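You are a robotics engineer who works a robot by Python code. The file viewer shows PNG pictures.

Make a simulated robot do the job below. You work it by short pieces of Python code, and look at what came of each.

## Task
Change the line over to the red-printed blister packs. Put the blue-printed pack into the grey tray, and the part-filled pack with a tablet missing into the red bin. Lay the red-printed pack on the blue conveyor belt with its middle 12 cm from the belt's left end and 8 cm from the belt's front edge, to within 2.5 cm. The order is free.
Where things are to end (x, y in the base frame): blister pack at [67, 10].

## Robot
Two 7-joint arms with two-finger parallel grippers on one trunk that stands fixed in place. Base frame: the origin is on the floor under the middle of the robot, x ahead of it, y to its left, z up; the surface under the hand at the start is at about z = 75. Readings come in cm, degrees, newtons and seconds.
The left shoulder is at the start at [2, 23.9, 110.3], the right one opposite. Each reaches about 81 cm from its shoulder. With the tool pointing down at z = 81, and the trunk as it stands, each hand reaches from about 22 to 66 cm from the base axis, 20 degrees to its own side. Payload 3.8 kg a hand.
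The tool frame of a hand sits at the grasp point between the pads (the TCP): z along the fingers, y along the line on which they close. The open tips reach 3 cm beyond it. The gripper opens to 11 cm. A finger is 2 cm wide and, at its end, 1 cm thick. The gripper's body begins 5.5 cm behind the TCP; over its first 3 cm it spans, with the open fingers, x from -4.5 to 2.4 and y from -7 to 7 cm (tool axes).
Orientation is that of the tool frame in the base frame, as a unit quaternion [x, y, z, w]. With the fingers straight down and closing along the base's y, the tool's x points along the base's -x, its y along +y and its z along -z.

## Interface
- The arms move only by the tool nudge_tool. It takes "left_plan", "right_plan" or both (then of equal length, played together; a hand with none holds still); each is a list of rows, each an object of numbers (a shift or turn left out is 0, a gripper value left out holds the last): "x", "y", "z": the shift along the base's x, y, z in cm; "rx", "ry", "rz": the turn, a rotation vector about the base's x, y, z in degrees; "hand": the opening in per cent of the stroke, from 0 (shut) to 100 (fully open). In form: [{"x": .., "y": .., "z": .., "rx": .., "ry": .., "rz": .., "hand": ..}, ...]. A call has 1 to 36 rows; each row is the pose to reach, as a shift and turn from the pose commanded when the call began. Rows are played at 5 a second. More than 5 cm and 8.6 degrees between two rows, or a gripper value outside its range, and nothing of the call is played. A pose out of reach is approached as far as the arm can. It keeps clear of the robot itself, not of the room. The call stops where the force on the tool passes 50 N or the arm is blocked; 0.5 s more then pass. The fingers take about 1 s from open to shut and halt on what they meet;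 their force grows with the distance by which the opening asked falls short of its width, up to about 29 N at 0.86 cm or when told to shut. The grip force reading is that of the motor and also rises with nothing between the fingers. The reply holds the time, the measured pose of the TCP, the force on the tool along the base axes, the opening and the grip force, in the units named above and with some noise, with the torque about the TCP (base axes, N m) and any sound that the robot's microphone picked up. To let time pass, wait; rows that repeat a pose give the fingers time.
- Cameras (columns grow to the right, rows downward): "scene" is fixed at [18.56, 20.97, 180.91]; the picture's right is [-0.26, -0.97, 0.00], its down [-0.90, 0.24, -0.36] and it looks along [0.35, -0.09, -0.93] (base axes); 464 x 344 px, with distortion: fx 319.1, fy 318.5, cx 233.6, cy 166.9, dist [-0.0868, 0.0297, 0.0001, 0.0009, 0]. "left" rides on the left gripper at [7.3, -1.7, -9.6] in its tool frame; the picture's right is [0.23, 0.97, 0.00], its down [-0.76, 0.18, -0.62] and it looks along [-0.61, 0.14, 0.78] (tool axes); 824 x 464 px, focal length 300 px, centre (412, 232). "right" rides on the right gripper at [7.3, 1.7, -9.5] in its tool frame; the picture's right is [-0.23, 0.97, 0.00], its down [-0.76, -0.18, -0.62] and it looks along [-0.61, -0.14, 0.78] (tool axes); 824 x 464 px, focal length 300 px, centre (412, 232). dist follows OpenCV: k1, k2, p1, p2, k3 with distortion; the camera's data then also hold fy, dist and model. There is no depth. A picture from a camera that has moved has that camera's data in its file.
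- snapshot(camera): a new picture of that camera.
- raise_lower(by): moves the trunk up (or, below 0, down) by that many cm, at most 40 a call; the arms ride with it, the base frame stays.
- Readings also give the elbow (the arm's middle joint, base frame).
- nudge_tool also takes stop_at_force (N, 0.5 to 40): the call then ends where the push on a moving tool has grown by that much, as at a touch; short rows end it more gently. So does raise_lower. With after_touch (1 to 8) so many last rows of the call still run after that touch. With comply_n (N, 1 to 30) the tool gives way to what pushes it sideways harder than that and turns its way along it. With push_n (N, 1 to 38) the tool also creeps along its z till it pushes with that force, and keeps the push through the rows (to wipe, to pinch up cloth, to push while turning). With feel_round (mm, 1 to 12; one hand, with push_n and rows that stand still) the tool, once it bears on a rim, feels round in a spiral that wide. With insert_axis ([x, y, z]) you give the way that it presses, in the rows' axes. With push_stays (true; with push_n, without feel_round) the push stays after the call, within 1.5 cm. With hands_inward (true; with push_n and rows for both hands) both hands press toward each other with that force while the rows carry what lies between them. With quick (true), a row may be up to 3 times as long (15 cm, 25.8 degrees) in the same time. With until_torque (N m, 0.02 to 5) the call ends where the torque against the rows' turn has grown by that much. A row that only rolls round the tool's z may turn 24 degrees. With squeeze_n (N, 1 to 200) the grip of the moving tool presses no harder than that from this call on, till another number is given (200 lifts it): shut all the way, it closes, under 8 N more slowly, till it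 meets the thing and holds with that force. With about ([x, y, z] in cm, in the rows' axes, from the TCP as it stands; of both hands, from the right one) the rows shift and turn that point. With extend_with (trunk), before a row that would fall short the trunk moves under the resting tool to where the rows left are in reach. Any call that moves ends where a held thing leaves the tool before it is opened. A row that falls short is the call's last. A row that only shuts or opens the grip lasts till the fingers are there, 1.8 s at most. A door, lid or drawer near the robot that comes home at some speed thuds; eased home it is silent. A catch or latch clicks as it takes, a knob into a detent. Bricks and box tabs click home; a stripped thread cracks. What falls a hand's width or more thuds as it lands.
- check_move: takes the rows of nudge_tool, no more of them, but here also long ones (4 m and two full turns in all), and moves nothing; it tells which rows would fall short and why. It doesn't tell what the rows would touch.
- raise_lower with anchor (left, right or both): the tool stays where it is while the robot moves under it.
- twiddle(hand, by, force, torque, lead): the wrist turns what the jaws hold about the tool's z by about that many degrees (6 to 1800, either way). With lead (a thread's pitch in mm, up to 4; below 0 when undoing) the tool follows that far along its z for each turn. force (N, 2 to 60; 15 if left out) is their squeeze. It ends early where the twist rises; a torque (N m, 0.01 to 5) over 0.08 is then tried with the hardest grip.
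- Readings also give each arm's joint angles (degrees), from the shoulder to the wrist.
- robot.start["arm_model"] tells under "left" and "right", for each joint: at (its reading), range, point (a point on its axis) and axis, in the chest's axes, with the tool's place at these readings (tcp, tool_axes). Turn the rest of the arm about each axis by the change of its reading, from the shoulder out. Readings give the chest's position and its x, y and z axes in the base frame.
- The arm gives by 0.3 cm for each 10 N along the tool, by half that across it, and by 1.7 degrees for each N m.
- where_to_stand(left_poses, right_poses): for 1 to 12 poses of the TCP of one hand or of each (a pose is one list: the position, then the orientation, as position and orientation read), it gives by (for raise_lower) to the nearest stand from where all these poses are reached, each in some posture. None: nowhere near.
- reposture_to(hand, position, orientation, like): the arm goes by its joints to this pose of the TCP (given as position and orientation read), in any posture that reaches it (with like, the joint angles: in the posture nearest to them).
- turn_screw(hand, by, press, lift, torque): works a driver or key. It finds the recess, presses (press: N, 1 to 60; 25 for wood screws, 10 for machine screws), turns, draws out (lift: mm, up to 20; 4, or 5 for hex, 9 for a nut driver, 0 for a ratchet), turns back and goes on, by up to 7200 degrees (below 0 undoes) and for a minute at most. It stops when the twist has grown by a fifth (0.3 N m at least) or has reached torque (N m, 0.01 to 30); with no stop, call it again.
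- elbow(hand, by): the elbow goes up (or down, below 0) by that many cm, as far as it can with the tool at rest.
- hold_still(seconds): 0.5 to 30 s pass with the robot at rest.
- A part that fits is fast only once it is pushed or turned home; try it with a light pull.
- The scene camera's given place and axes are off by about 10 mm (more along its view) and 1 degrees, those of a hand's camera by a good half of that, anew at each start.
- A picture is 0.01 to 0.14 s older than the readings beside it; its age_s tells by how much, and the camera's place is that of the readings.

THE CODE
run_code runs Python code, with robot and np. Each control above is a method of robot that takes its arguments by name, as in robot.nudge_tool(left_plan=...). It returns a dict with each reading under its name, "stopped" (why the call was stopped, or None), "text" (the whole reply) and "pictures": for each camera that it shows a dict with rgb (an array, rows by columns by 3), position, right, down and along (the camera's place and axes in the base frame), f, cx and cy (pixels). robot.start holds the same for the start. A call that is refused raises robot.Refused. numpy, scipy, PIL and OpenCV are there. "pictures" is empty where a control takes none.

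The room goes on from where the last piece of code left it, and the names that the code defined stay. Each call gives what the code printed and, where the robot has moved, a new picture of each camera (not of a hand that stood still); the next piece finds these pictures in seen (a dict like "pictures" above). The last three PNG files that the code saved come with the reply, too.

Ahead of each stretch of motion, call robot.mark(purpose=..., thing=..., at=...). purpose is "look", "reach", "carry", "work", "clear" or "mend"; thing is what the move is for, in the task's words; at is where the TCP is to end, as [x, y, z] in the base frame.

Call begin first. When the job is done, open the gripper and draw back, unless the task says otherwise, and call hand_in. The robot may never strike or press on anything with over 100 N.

Request:
begin()

```text
The code runs in /workdir/runs/start0.
time_s: 0.0
left_position: [45.76, 34.65, 114.77]
left_orientation: [0.0, 1.0, -0.001, 0.0]
left_force: [0.3, -0.2, 0.3]
left_moment: [0.02, -0.03, -0.02]
left_finger_gap: 10.98
left_grasp_force: 0.1
left_joint angles: [116.7, 51.3, -87.5, 81.6, -75.9, 115.2, -146.1]
left_elbow: [21.79, 47.27, 120.55]
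right_position: [48.23, -6.07, 120.28]
right_orientation: [0.001, 1.0, 0.0, 0.0]
right_force: [0.3, 0.0, 0.7]
right_moment: [0.0, 0.04, 0.01]
right_finger_gap: 11.01
right_grasp_force: 0.1
right_joint angles: [117.8, 8.8, -81.2, 56.8, -72.5, 115.2, -125.9]
right_elbow: [30.34, -25.93, 125.87]
trunk travel left (down, up): [-20.0, 37.0]
chest position: [0.07, 0.08, 110.35]
chest axes: [[1.0, -0.0002, 0.0], [0.0002, 1.0, 0.0], [0.0, 0.0, 1.0]]
at 0 s; pictures: scene, right, left
```

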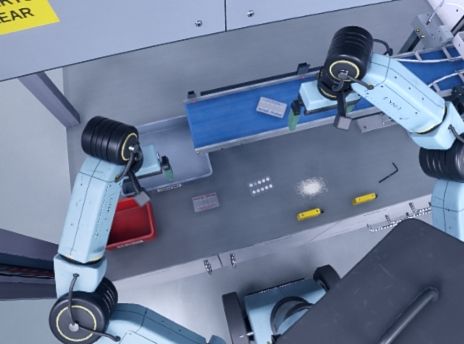

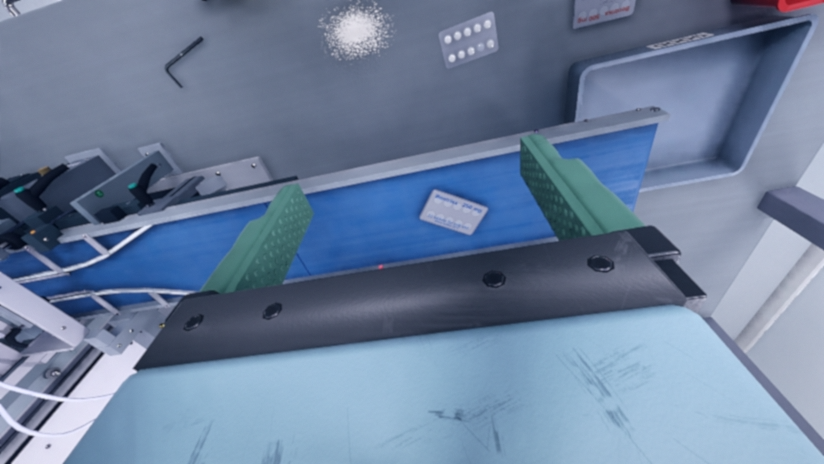

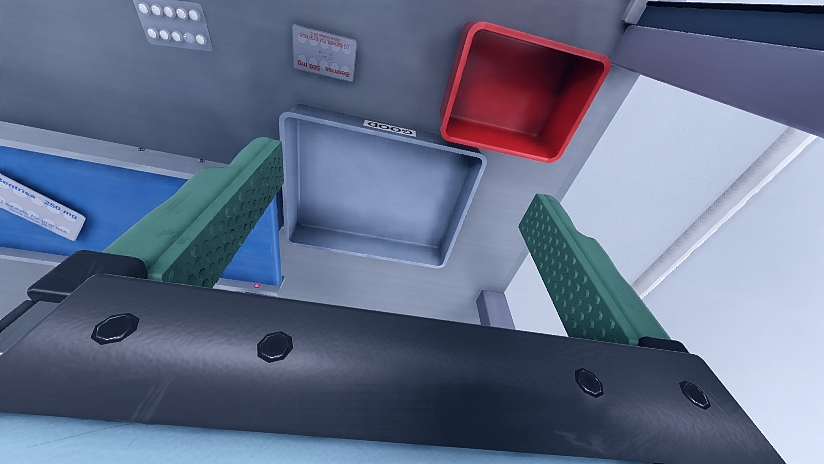

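```python
from PIL import Image
import cv2
S=robot.start
print(S.keys())
P0=S['pictures']
for k,p in P0.items():
    print(k,{a:(b if a!='rgb' else b.shape) for a,b in p.items()})
    Image.fromarray(p['rgb']).save(f'{k}0.png')
im=Image.fromarray(P0['scene']['rgb']).resize((464*3,344*3),Image.LANCZOS); im.save('s3.png')
Image.fromarray(P0['left']['rgb']).resize((1648,928),Image.LANCZOS).save('l2.png')
Image.fromarray(P0['right']['rgb']).resize((1648,928),Image.LANCZOS).save('r2.png')
print(S['arm_model'])
```

```text
dict_keys(['stopped', 'text', 'time_s', 'left_position', 'left_orientation', 'left_force', 'left_moment', 'left_finger_gap', 'left_grasp_force', 'left_joint angles', 'left_elbow', 'right_position', 'right_orientation', 'right_force', 'right_moment', 'right_finger_gap', 'right_grasp_force', 'right_joint angles', 'right_elbow', 'trunk travel left (down, up)', 'chest position', 'chest axes', 'pictures', 'arm_model'])
scene {'position': array([ 18.56,  20.97, 180.91]), 'right': array([-0.2597, -0.9657,  0.    ]), 'down': array([-0.8994,  0.2419, -0.3641]), 'along': array([ 0.3516, -0.0945, -0.9314]), 'f': 319.1, 'cx': 233.6, 'cy': 166.9, 'fy': 318.5, 'dist': array([-0.0868,  0.0297,  0.0001,  0.0009,  0.    ]), 'model': 'radial', 'age_s': 0.017, 'rgb': (344, 464, 3)}
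right {'position': array([ 40.89,  -4.41, 129.67]), 'right': array([ 2.280e-01,  9.737e-01, -6.000e-04]), 'down': array([ 0.762 , -0.178 ,  0.6227]), 'along': array([ 0.6062, -0.1424, -0.7824]), 'f': 300.5, 'cx': 412.0, 'cy': 232.0, 'age_s': 0.023, 'rgb': (464, 824, 3)}
left {'position': array([ 38.67,  32.99, 124.5 ]), 'right': array([-2.290e-01,  9.735e-01, -9.000e-04]), 'down': array([0.7617, 0.1797, 0.6225]), 'along': array([ 0.6062,  0.1419, -0.7826]), 'f': 300.5, 'cx': 412.0, 'cy': 232.0, 'age_s': 0.047, 'rgb': (464, 824, 3)}
{'left': {'at': [116.65, 51.29, -87.53, 81.59, -75.88, 115.16, -146.11], 'range': [[-66.0, 170.0], [-23.0, 147.0], [-147.0, 147.0], [2.0, 144.0], [-164.0, 164.0], [-115.0, 115.0], [-172.0, 172.0]], 'point': [[2.0, 16.98, 0.0], [2.0, 23.88, 0.0], [7.41, 31.43, 2.71], [22.03, 47.19, 10.19], [30.53, 44.94, 14.89], [45.75, 34.74, 23.49], [45.74, 34.74, 17.99]], 'axis': [[0.0, -1.0, 0.0], [-0.4486, 0.0, 0.8937], [-0.559, -0.7803, -0.2806], [0.4782, -0.0269, -0.8779], [-0.7519, 0.504, -0.425], [0.5568, 0.8306, -0.0002], [0.0002, 0.0, 1.0]], 'slides': [False, False, False, False, False, False, False], 'tcp': [45.74, 34.74, 4.49], 'tool_axes': [[-1.0, -0.001, 0.0002], [-0.001, 1.0, 0.0], [-0.0002, 0.0, -1.0]]}, 'right': {'at': [117.8, 8.85, -81.16, 56.79, -72.48, 115.16, -125.87], 'range': [[-66.0, 170.0], [-23.0, 147.0], [-147.0, 147.0], [2.0, 144.0], [-164.0, 164.0], [-115.0, 115.0], [-172.0, 172.0]], 'point': [[2.0, -16.98, 0.0], [2.0, -23.88, 0.0], [10.45, -25.37, 4.46], [30.37, -25.95, 15.47], [37.49, -20.94, 20.32], [48.24, -6.11, 28.93], [48.24, -6.11, 23.43]], 'axis': [[0.0, -1.0, 0.0], [0.4663, 0.0, -0.8846], [0.8741, -0.1538, 0.4608], [-0.4817, -0.1519, 0.8631], [0.5313, 0.7326, 0.4254], [-0.8096, 0.587, 0.0002], [0.0, 0.0003, -1.0]], 'slides':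 [False, False, False, False, False, False, False], 'tcp': [48.24, -6.1, 9.93], 'tool_axes': [[-1.0, 0.0013, 0.0], [0.0013, 1.0, 0.0003], [0.0, 0.0003, -1.0]]}}
at 0 s; pictures: s3.png, l2.png, r2.png
```

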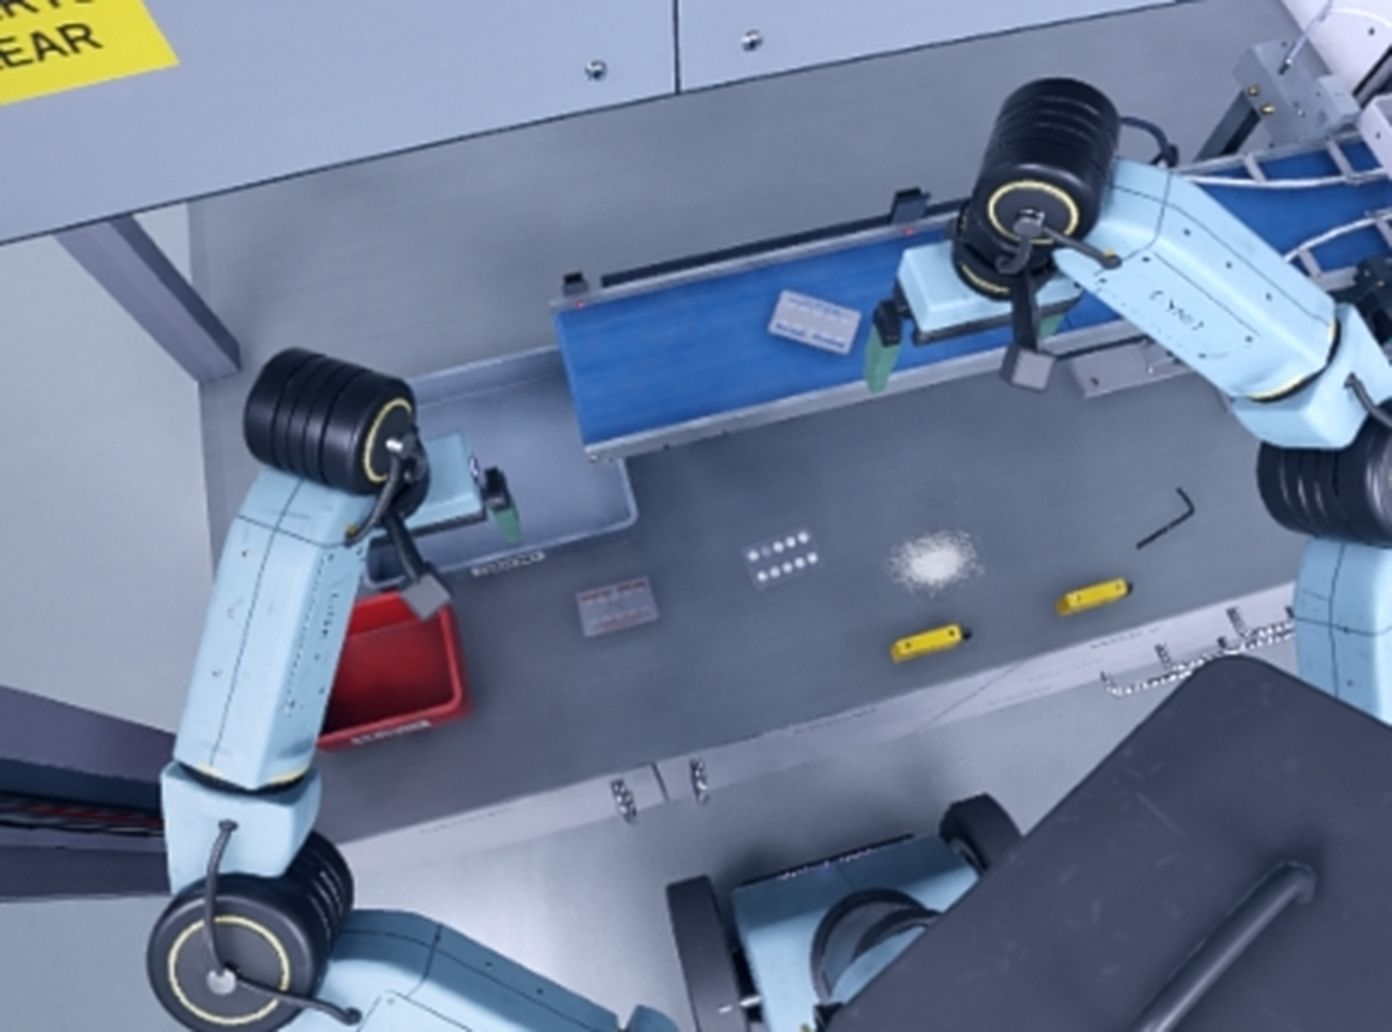

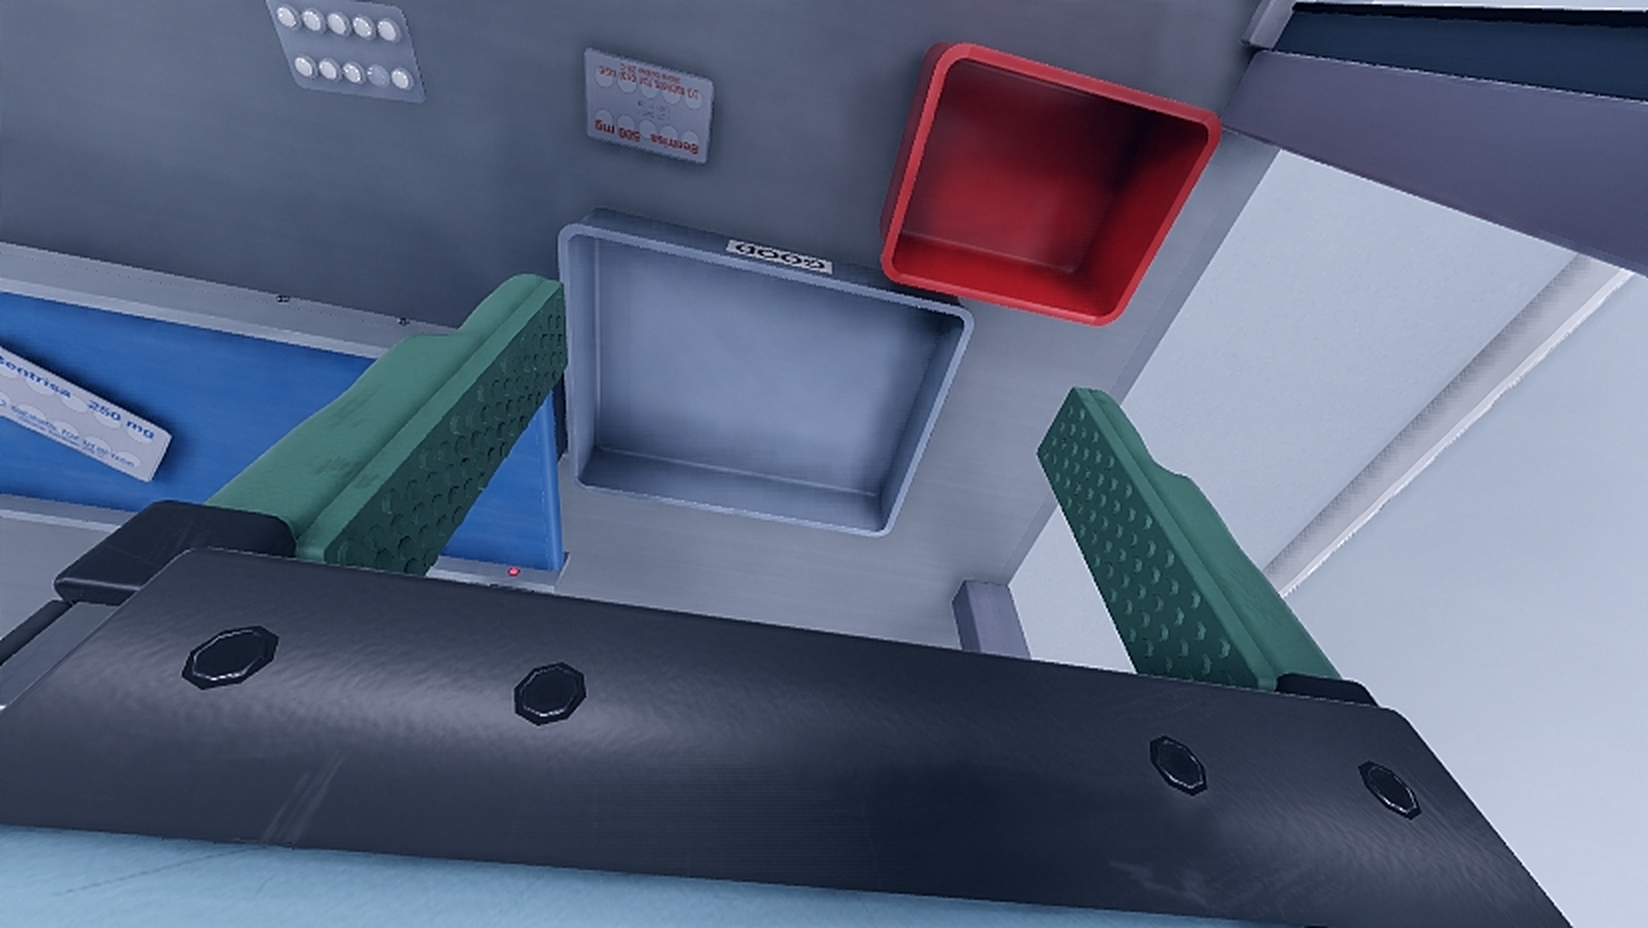

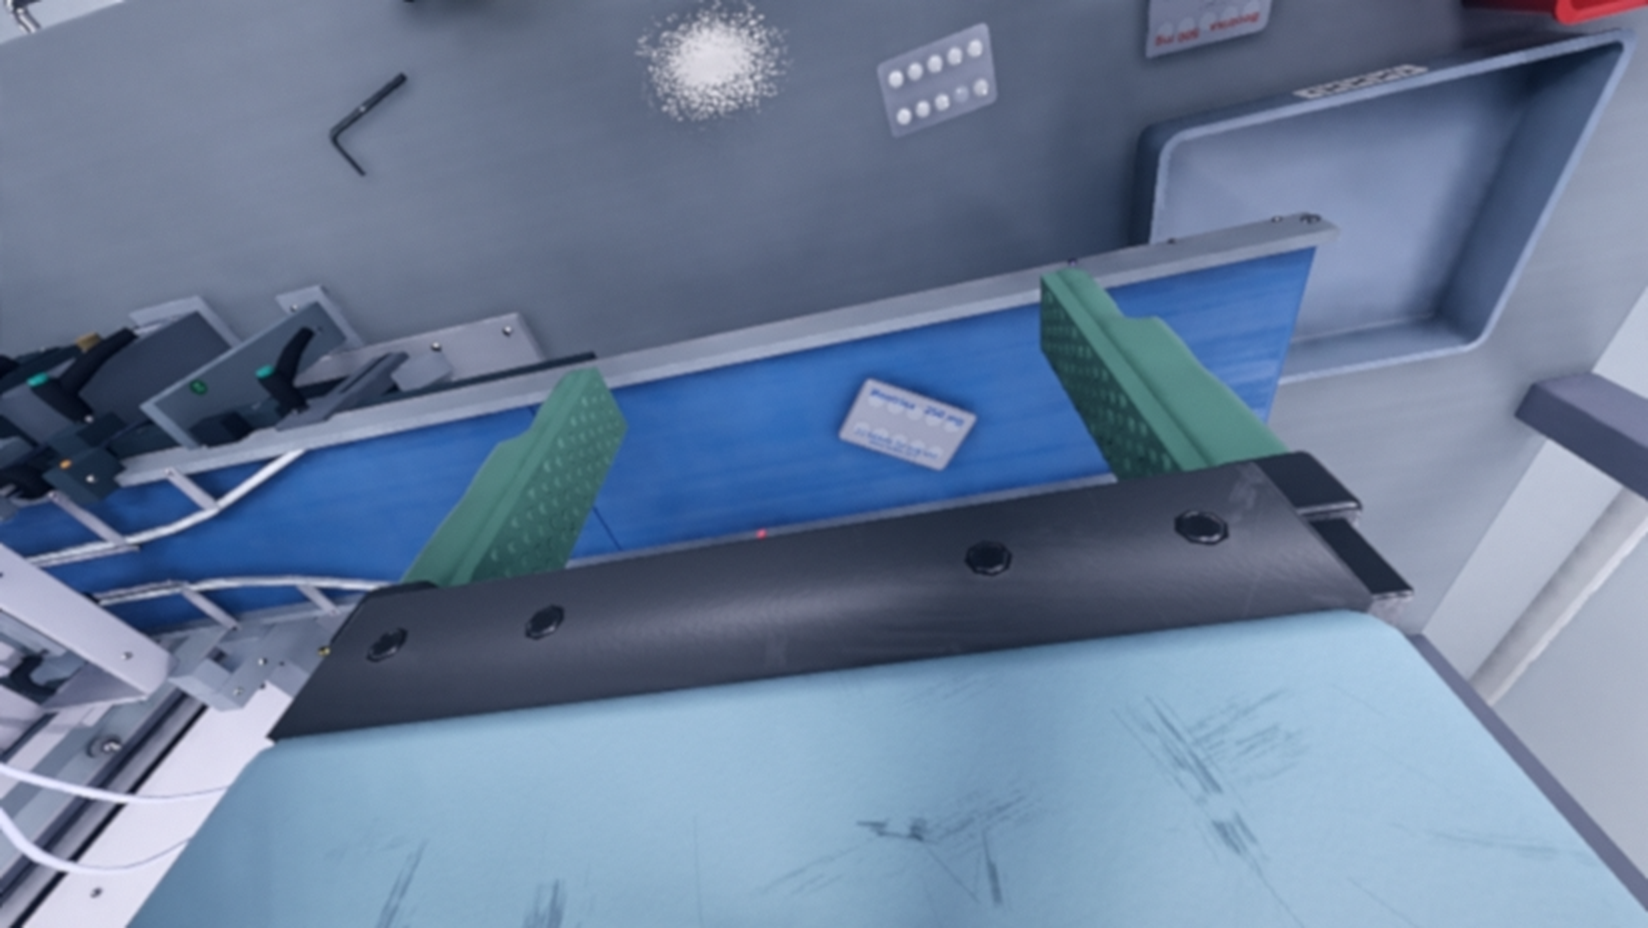

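```python
def ray(p,u,v):
    if 'dist' in p:
        K=np.array([[p['f'],0,p['cx']],[0,p['fy'],p['cy']],[0,0,1]])
        x,y=cv2.undistortPoints(np.array([[[u,v]]],float),K,np.array(p['dist'],float))[0,0]
    else:
        x,y=(u-p['cx'])/p['f'],(v-p['cy'])/p['f']
    d=x*np.array(p['right'])+y*np.array(p['down'])+np.array(p['along'])
    return np.array(p['position'],float),d/np.linalg.norm(d)
def onz(p,u,v,z):
    o,d=ray(p,u,v); return o+d*(z-o[2])/d[2]
def proj(p,X):
    X=np.array(X,float)-p['position']
    x,y,z=X@p['right'],X@p['down'],X@p['along']
    x/=z;y/=z
    if 'dist' in p:
        k1,k2,p1,p2,k3=p['dist'];r=x*x+y*y;f=1+k1*r+k2*r*r+k3*r**3
        x,y=x*f+2*p1*x*y+p2*(r+2*x*x),y*f+p1*(r+2*y*y)+2*p2*x*y
        return np.array([p['cx']+p['f']*x,p['cy']+p['fy']*y])
    return np.array([p['cx']+p['f']*x,p['cy']+p['f']*y])
def tri(obs):
    A=np.zeros((3,3));b=np.zeros(3);R=[]
    for p,u,v in obs:
        o,d=ray(p,u,v);M=np.eye(3)-np.outer(d,d);A+=M;b+=M@o;R.append((o,M))
    X=np.linalg.solve(A,b)
    return X.round(2),[round(float(np.linalg.norm(M@(X-o))),2) for o,M in R]
from PIL import ImageDraw
def crop(p,x0,y0,x1,y1,s,name=None,step=10):
    im=Image.fromarray(p['rgb']).crop((x0,y0,x1,y1)).resize(((x1-x0)*s,(y1-y0)*s),Image.BICUBIC)
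    d=ImageDraw.Draw(im)
    for x in range(-(-x0//step)*step,x1,step):
        X=(x-x0+.5)*s; d.line([(X,0),(X,8)],fill='yellow'); d.text((X+2,8),str(x),fill='yellow')
        for y in range(-(-y0//step)*step,y1,step):
            Y=(y-y0+.5)*s; d.ellipse([X-1,Y-1,X+1,Y+1],fill='yellow')
    for y in range(-(-y0//step)*step,y1,step):
        Y=(y-y0+.5)*s; d.line([(0,Y),(8,Y)],fill='yellow'); d.text((10,Y-5),str(y),fill='yellow')
    if name: im.save(name)
    return im
crop(P0['scene'],170,85,300,225,8,'a.png')
crop(P0['left'],120,0,380,110,6,'b.png')
crop(P0['right'],400,0,680,250,5,'c.png')
```

```text
at 0 s; pictures: a.png, b.png, c.png
```

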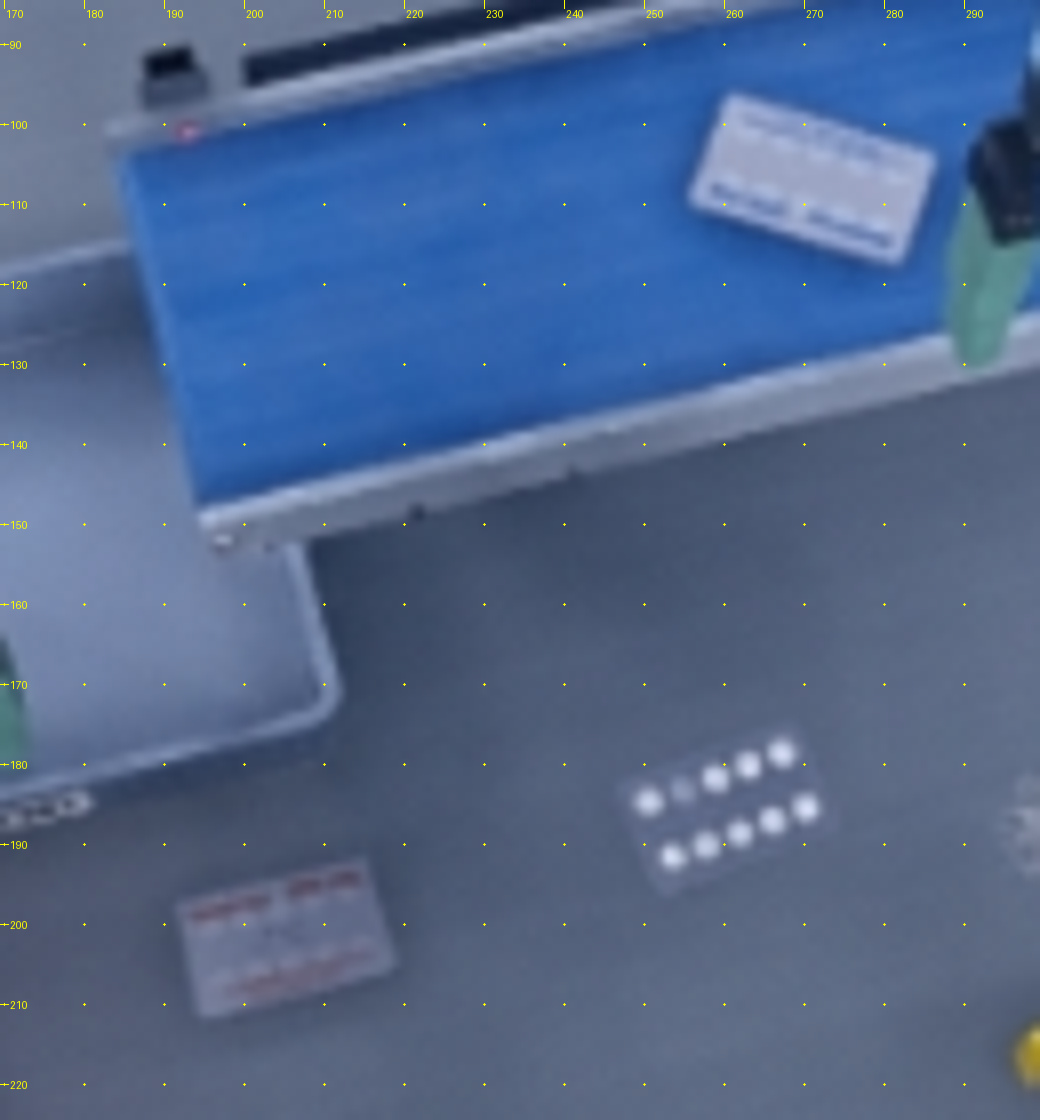

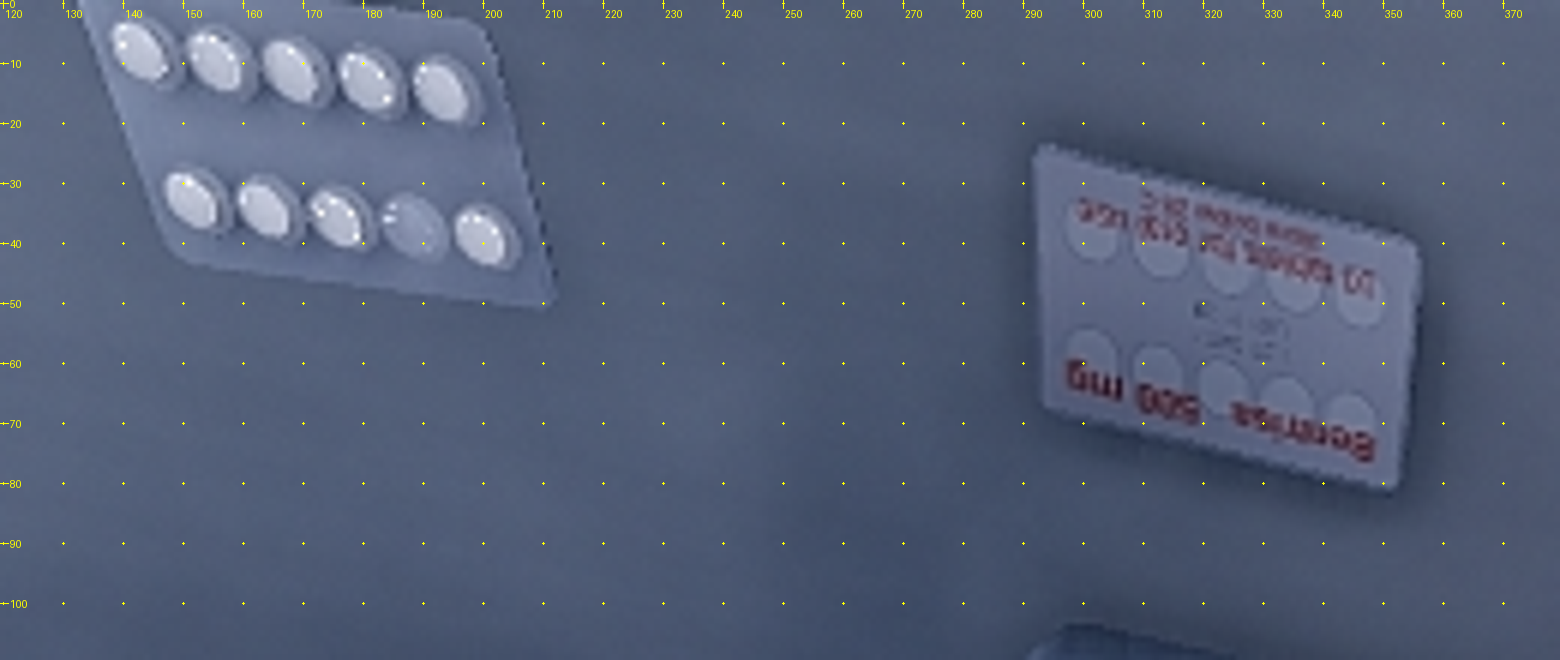

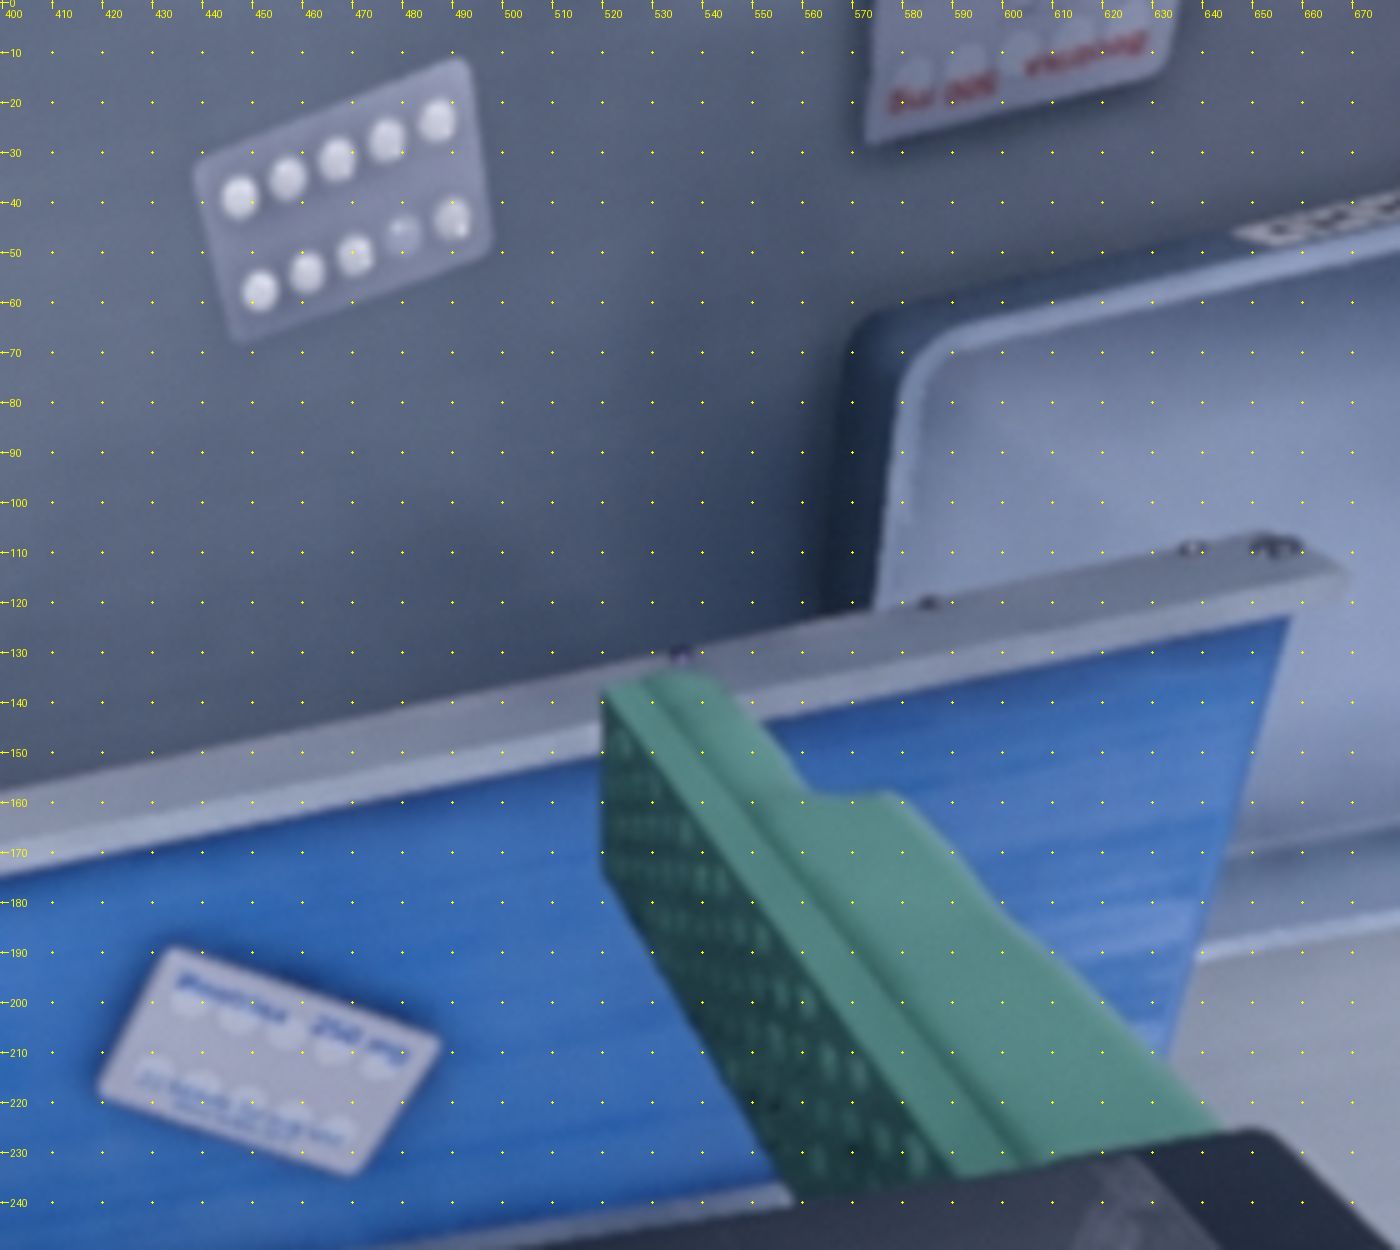

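```python
sc,L,R=P0['scene'],P0['left'],P0['right']
pts={
'tab_farleft':[(sc,250.6,184.6),(L,200,39),(R,490,43)],
'tab_farright':[(sc,267.1,178.4),(L,151.6,32.8),(R,451.5,57.6)],
'tab_nearleft':[(sc,253.6,191.5),(L,193,14),(R,487,23.5)],
'tab_nearright':[(sc,270.2,185.4),(L,143,8),(R,447.5,39)],
'part_fl':[(L,212.7,51),(R,498.6,50.6)],
'part_fr':[(L,149,43),(R,446.2,69)],
'part_nl':[(L,200.3,3),(R,493.2,10)],
'red_fr':[(sc,215.2,191.6),(L,293,67.3),(R,572.4,29)],
'red_fl':[(sc,191.3,197.2),(L,352.5,81.8),(R,633,14)],
'red_nl':[(sc,194.5,212),(L,356.8,40)],
'red_nr':[(sc,219,205.5),(L,291.5,22.7)],
'blue_nl':[(sc,255.3,110.2),(L,86.5,217),(R,488.3,207.8)],
'blue_fl':[(sc,260.6,95.8),(L,75,241),(R,470,235.3)],
'blue_nr':[(sc,282,117.5),(R,433.5,188)],
'blue_fr':[(sc,286.6,103.6),(R,418.3,217.8)],
'led':[(sc,193,101),(L,256.7,285.7)],
'belt_nl':[(sc,194,148),(R,658,122.5)],
'belt_fl':[(sc,184.5,103.5),(L,281,285)],
'tray_nr':[(sc,211,173.5),(L,283,114.5),(R,584,69)],
'tray_nl':[(sc,122,195),(L,485,156),(R,815,17)],
'tray_fl':[(L,443,265.5),(R,740,172)],
'bin_nr':[(sc,155,237),(L,471,24)],
'bin_fr':[(sc,148,196),(L,443,138)],
}
T={}
for k,o in pts.items():
    T[k]=tri(o); print(k,*T[k])
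crop(L,0,100,320,310,4,'a.png',20)
crop(sc,80,100,240,270,6,'b.png')
```

```text
tab_farleft [49.91  6.04 76.06] [0.48, 0.19, 0.58]
tab_farright [50.5 -0.  76.4] [0.43, 0.23, 0.62]
tab_nearleft [47.22  5.75 76.18] [0.48, 0.11, 0.5]
tab_nearright [47.84 -0.25 76.46] [0.37, 0.21, 0.53]
part_fl [51.06  7.1  75.56] [0.27, 0.27]
part_fr [51.86 -1.23 75.7 ] [0.42, 0.42]
part_nl [45.68  6.56 75.75] [0.24, 0.24]
red_fr [50.83 18.31 75.47] [0.57, 0.24, 0.43]
red_fl [50.97 26.84 75.21] [0.55, 0.21, 0.37]
red_nl [44.97 27.09 79.06] [0.1, 0.1]
red_nr [45.11 18.83 78.61] [0.13, 0.13]
blue_nl [66.79  0.75 95.61] [0.45, 0.63, 1.03]
blue_fl [71.39 -2.32 95.47] [0.52, 0.64, 1.13]
blue_nr [62.68 -6.51 93.91] [0.77, 0.77]
blue_fr [ 68.4  -10.07  91.93] [0.72, 0.72]
led [75.49 18.88 95.77] [0.03, 0.03]
belt_nl [60.36 22.07 92.71] [0.55, 0.55]
belt_fl [76.28 21.69 94.35] [0.08, 0.08]
tray_nr [55.75 18.36 80.55] [0.5, 0.36, 0.7]
tray_nl [56.45 49.35 78.63] [0.62, 0.31, 0.31]
tray_fl [80.88 49.63 78.76] [0.44, 0.44]
bin_nr [39.87 40.52 81.24] [0.09, 0.09]
bin_fr [ 97.81  65.03 -44.02] [0.21, 0.21]
at 0 s; pictures: a.png, b.png
```

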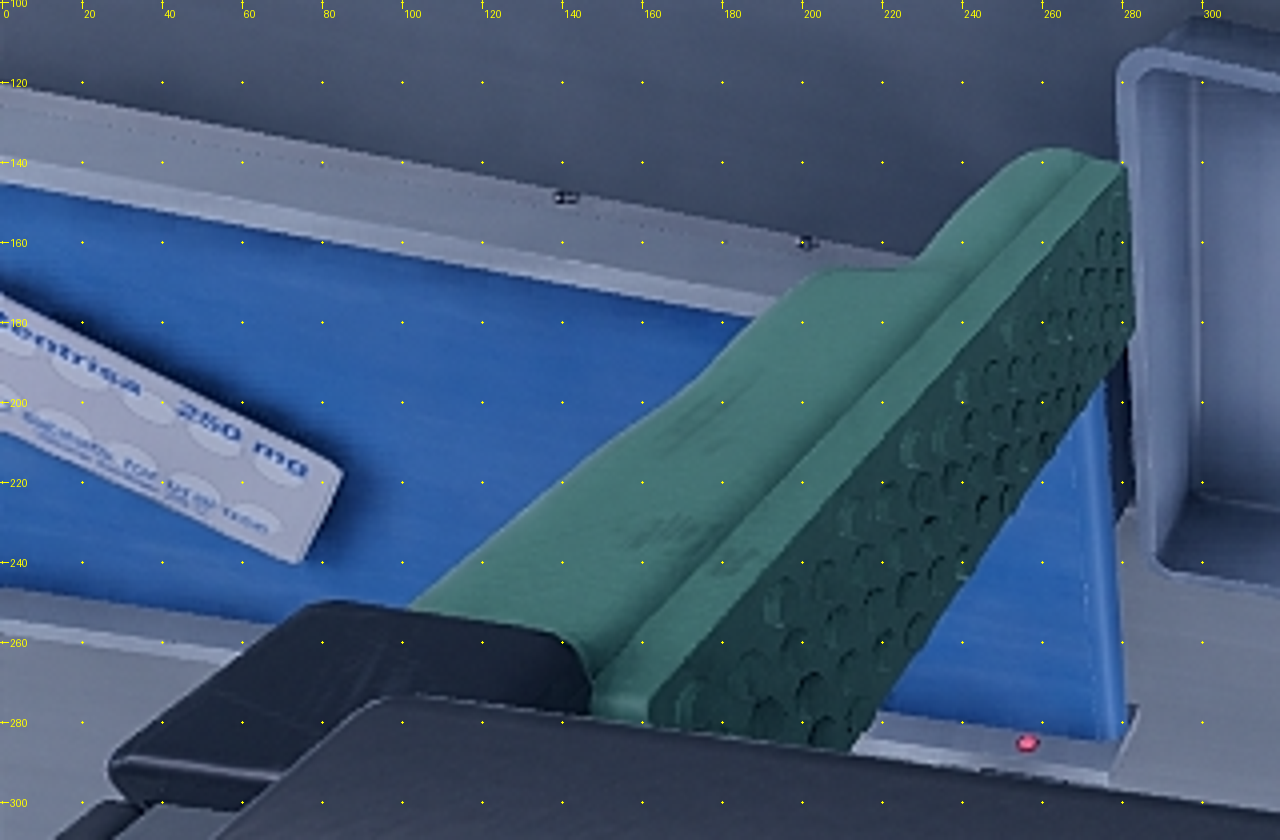

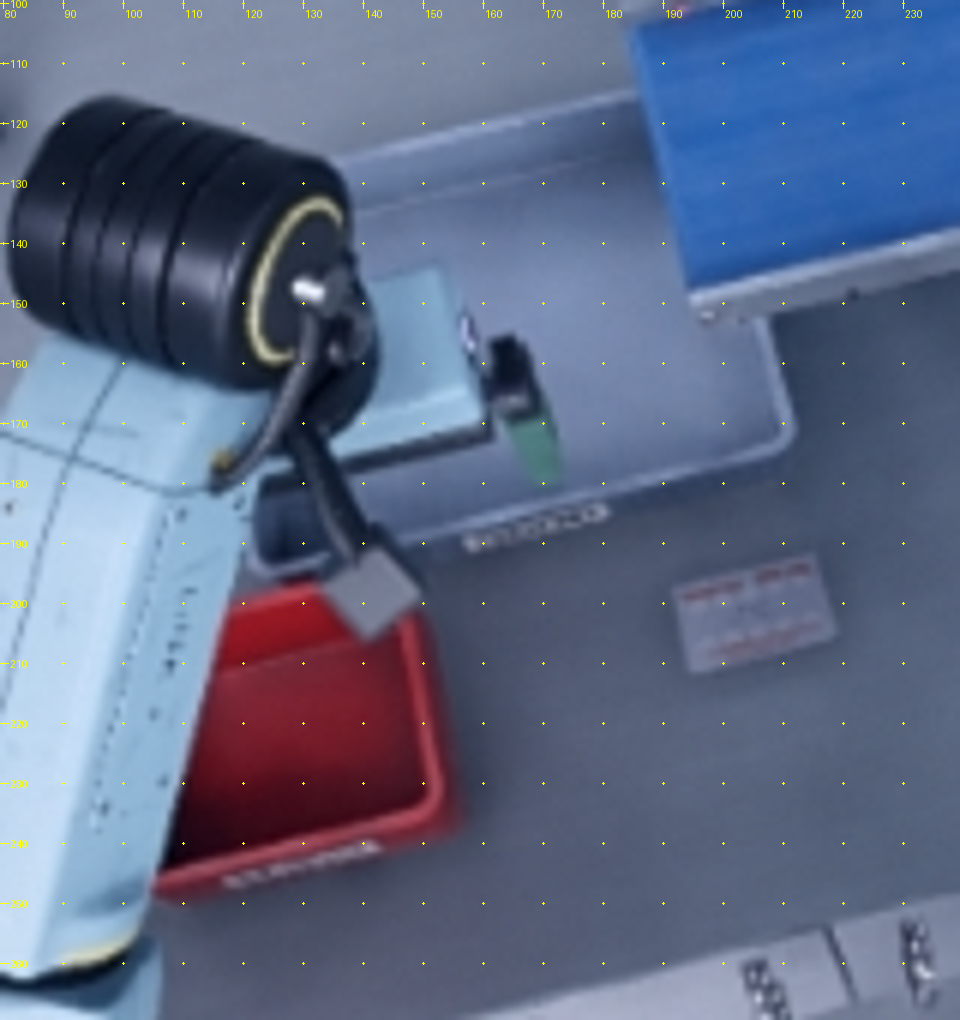

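```python
from scipy.spatial.transform import Rotation as Rot, Slerp
from scipy.optimize import least_squares
for side,p in (('left',L),('right',R)):
    Rt=Rot.from_quat(S[side+'_orientation']).as_matrix(); t=np.array(S[side+'_position'])
    for y in(-5.5,5.5):
        for x in (1,-1):
            print(side,x,y,proj(p,t+Rt@[x,y,3]).round(1))
def adj(p,d):
    q=dict(p); Rm=Rot.from_rotvec(np.radians(d[3:6])).as_matrix()
    q['position']=p['position']+d[:3]
    for k in('right','down','along'): q[k]=Rm@p[k]
    return q
use=[k for k in pts if k not in('bin_fr','bin_nr','tray_nl','tray_fl','tray_nr','belt_nl','belt_fl')]
cams=[sc,L,R]
def ci(p): return [i for i,c in enumerate(cams) if c is p][0]
def res(v):
    cs=[adj(c,v[6*i:6*i+6]) for i,c in enumerate(cams)]
    X=dict(zip(use,v[18:].reshape(-1,3)));r=[]
    r+=list(v[:6]/np.array([.8,.8,1.2,.7,.7,.7]))+list(v[6:18]/np.tile([.35]*3+[.4]*3,2))
    for k in use:
        for p,u,w in pts[k]: r+=list((proj(cs[ci(p)],X[k])-[u,w])/0.6)
    for g in('blue','red','part','tab'):
        z=np.array([X[k][2] for k in use if k.startswith(g)]); r+=list((z-z.mean())/0.05)
    r.append((X['part_fl'][2]-75.1)/0.5)
    return np.array(r)
v0=np.r_[np.zeros(18),np.concatenate([T[k][0] for k in use])]
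o=least_squares(res,v0);print(o.cost,o.x[:18].reshape(3,6).round(2))
X=dict(zip(use,o.x[18:].reshape(-1,3)))
for k in X: print(k,X[k].round(2))
sc2,L2,R2=[adj(c,o.x[6*i:6*i+6]) for i,c in enumerate(cams)]
c2=[sc2,L2,R2]
for k in pts:
    if k not in use: print(k,tri([(c2[ci(p)],u,v) for p,u,v in pts[k]]))
crop(L,420,0,700,280,4,'a.png',20)
crop(L,240,110,580,290,4,'b.png',20)
```

```text
left 1 -5.5 [294.4 140.9]
left -1 -5.5 [294.7 180.6]
left 1 5.5 [526.3 190.9]
left -1 5.5 [508.9 222.9]
right 1 -5.5 [298.  198.6]
right -1 -5.5 [315.4 230.2]
right 1 5.5 [532.1 149.7]
right -1 5.5 [531.5 189. ]
14.166415821713809 [[-0.21  0.08 -1.02 -0.12  0.17 -0.02]
 [-0.06 -0.11 -0.72  0.52 -0.06 -0.7 ]
 [ 0.1   0.09  0.84  0.01  0.    0.63]]
tab_farleft [49.66  6.25 75.32]
tab_farright [50.32  0.08 75.32]
tab_nearleft [46.96  5.93 75.32]
tab_nearright [47.65 -0.18 75.32]
part_fl [50.94  7.51 75.03]
part_fr [51.8 -0.9 75. ]
part_nl [45.55  6.97 75.03]
red_fr [50.44 18.52 75.61]
red_fl [50.47 27.01 75.62]
red_nl [45.16 27.05 75.62]
red_nr [45.1  18.49 75.62]
blue_nl [66.38  0.99 95.43]
blue_fl [70.79 -2.01 95.42]
blue_nr [61.56 -5.98 95.43]
blue_fr [65.92 -8.96 95.43]
led [74.5  18.89 95.57]
belt_nl (array([59.35, 21.92, 93.98]), [0.0, 0.0])
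belt_fl (array([75.12, 21.63, 94.3 ]), [0.15, 0.15])
tray_nr (array([55.23, 18.6 , 80.76]), [0.11, 0.23, 0.13])
tray_nl (array([55.43, 48.52, 80.4 ]), [0.07, 0.03, 0.05])
tray_fl (array([79.09, 48.61, 80.78]), [0.12, 0.12])
bin_nr (array([40.08, 41.28, 76.71]), [0.12, 0.12])
bin_fr (array([-4.000e-02,  1.125e+01,  2.325e+02]), [0.37, 0.37])
at 0 s; pictures: a.png, b.png
```

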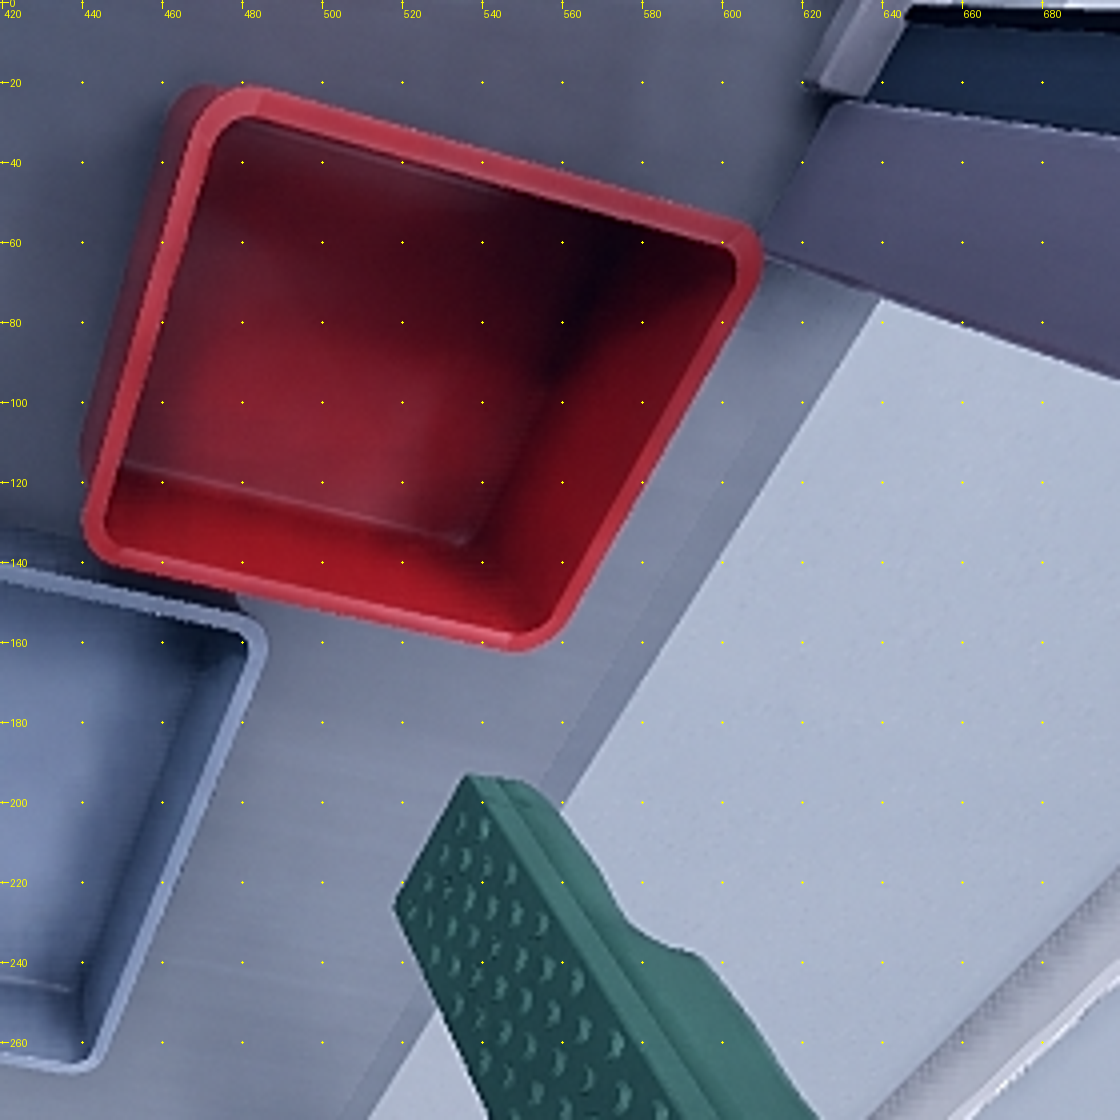

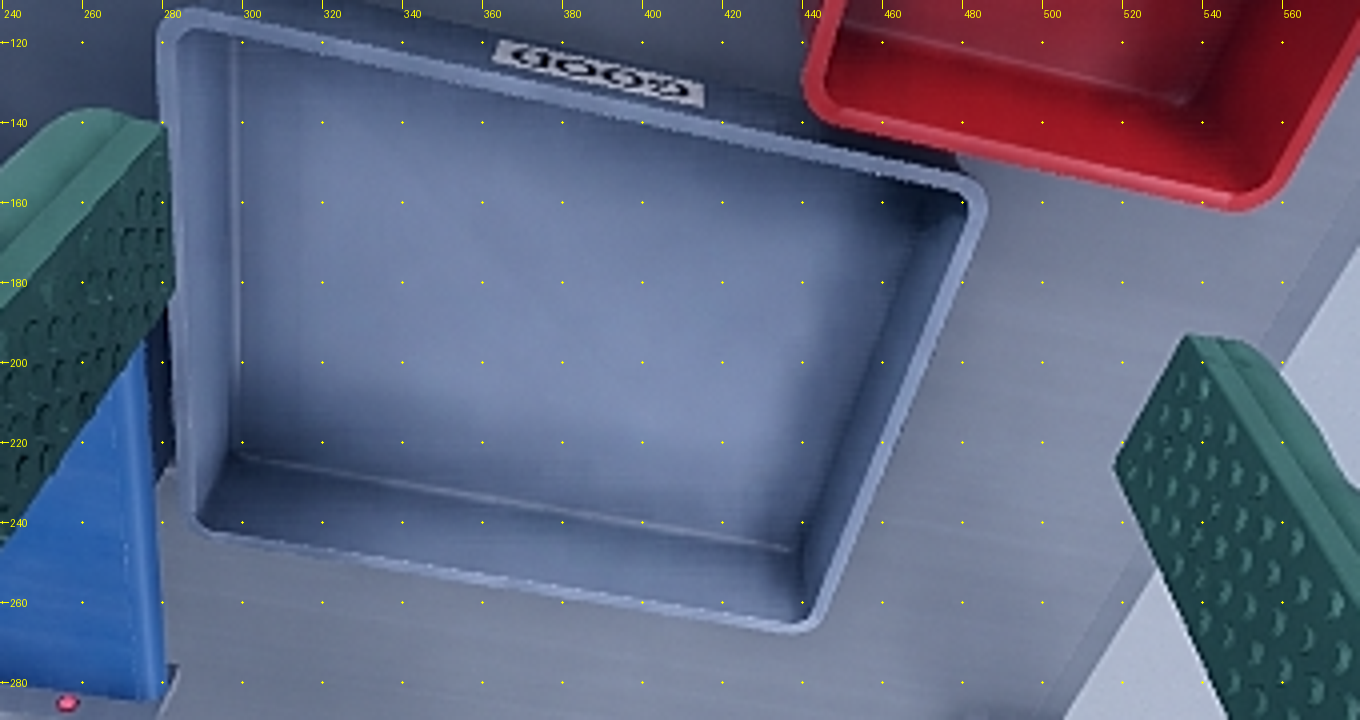

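```python
def mont(ims,name,cols=2):
    w=max(i.width for i in ims);h=max(i.height for i in ims);n=len(ims)
    M=Image.new('RGB',(w*cols,h*((n+cols-1)//cols)))
    for k,i in enumerate(ims): M.paste(i,((k%cols)*w,(k//cols)*h))
    M.save(name)
mont([crop(L,240,125,310,195,8),crop(L,500,180,570,250,8),crop(R,265,170,335,240,8),crop(R,500,120,570,190,8)],'a.png')
mont([crop(L,u-30,v-25,u+30,v+25,6) for u,v in [(115,328),(274,346),(589,382),(695,394)]]+[crop(R,u-30,v-25,u+30,v+25,6) for u,v in [(194,321),(272,311),(494,278),(600,263)]],'b.png',4)
```

```text
at 0 s; pictures: a.png, b.png
```

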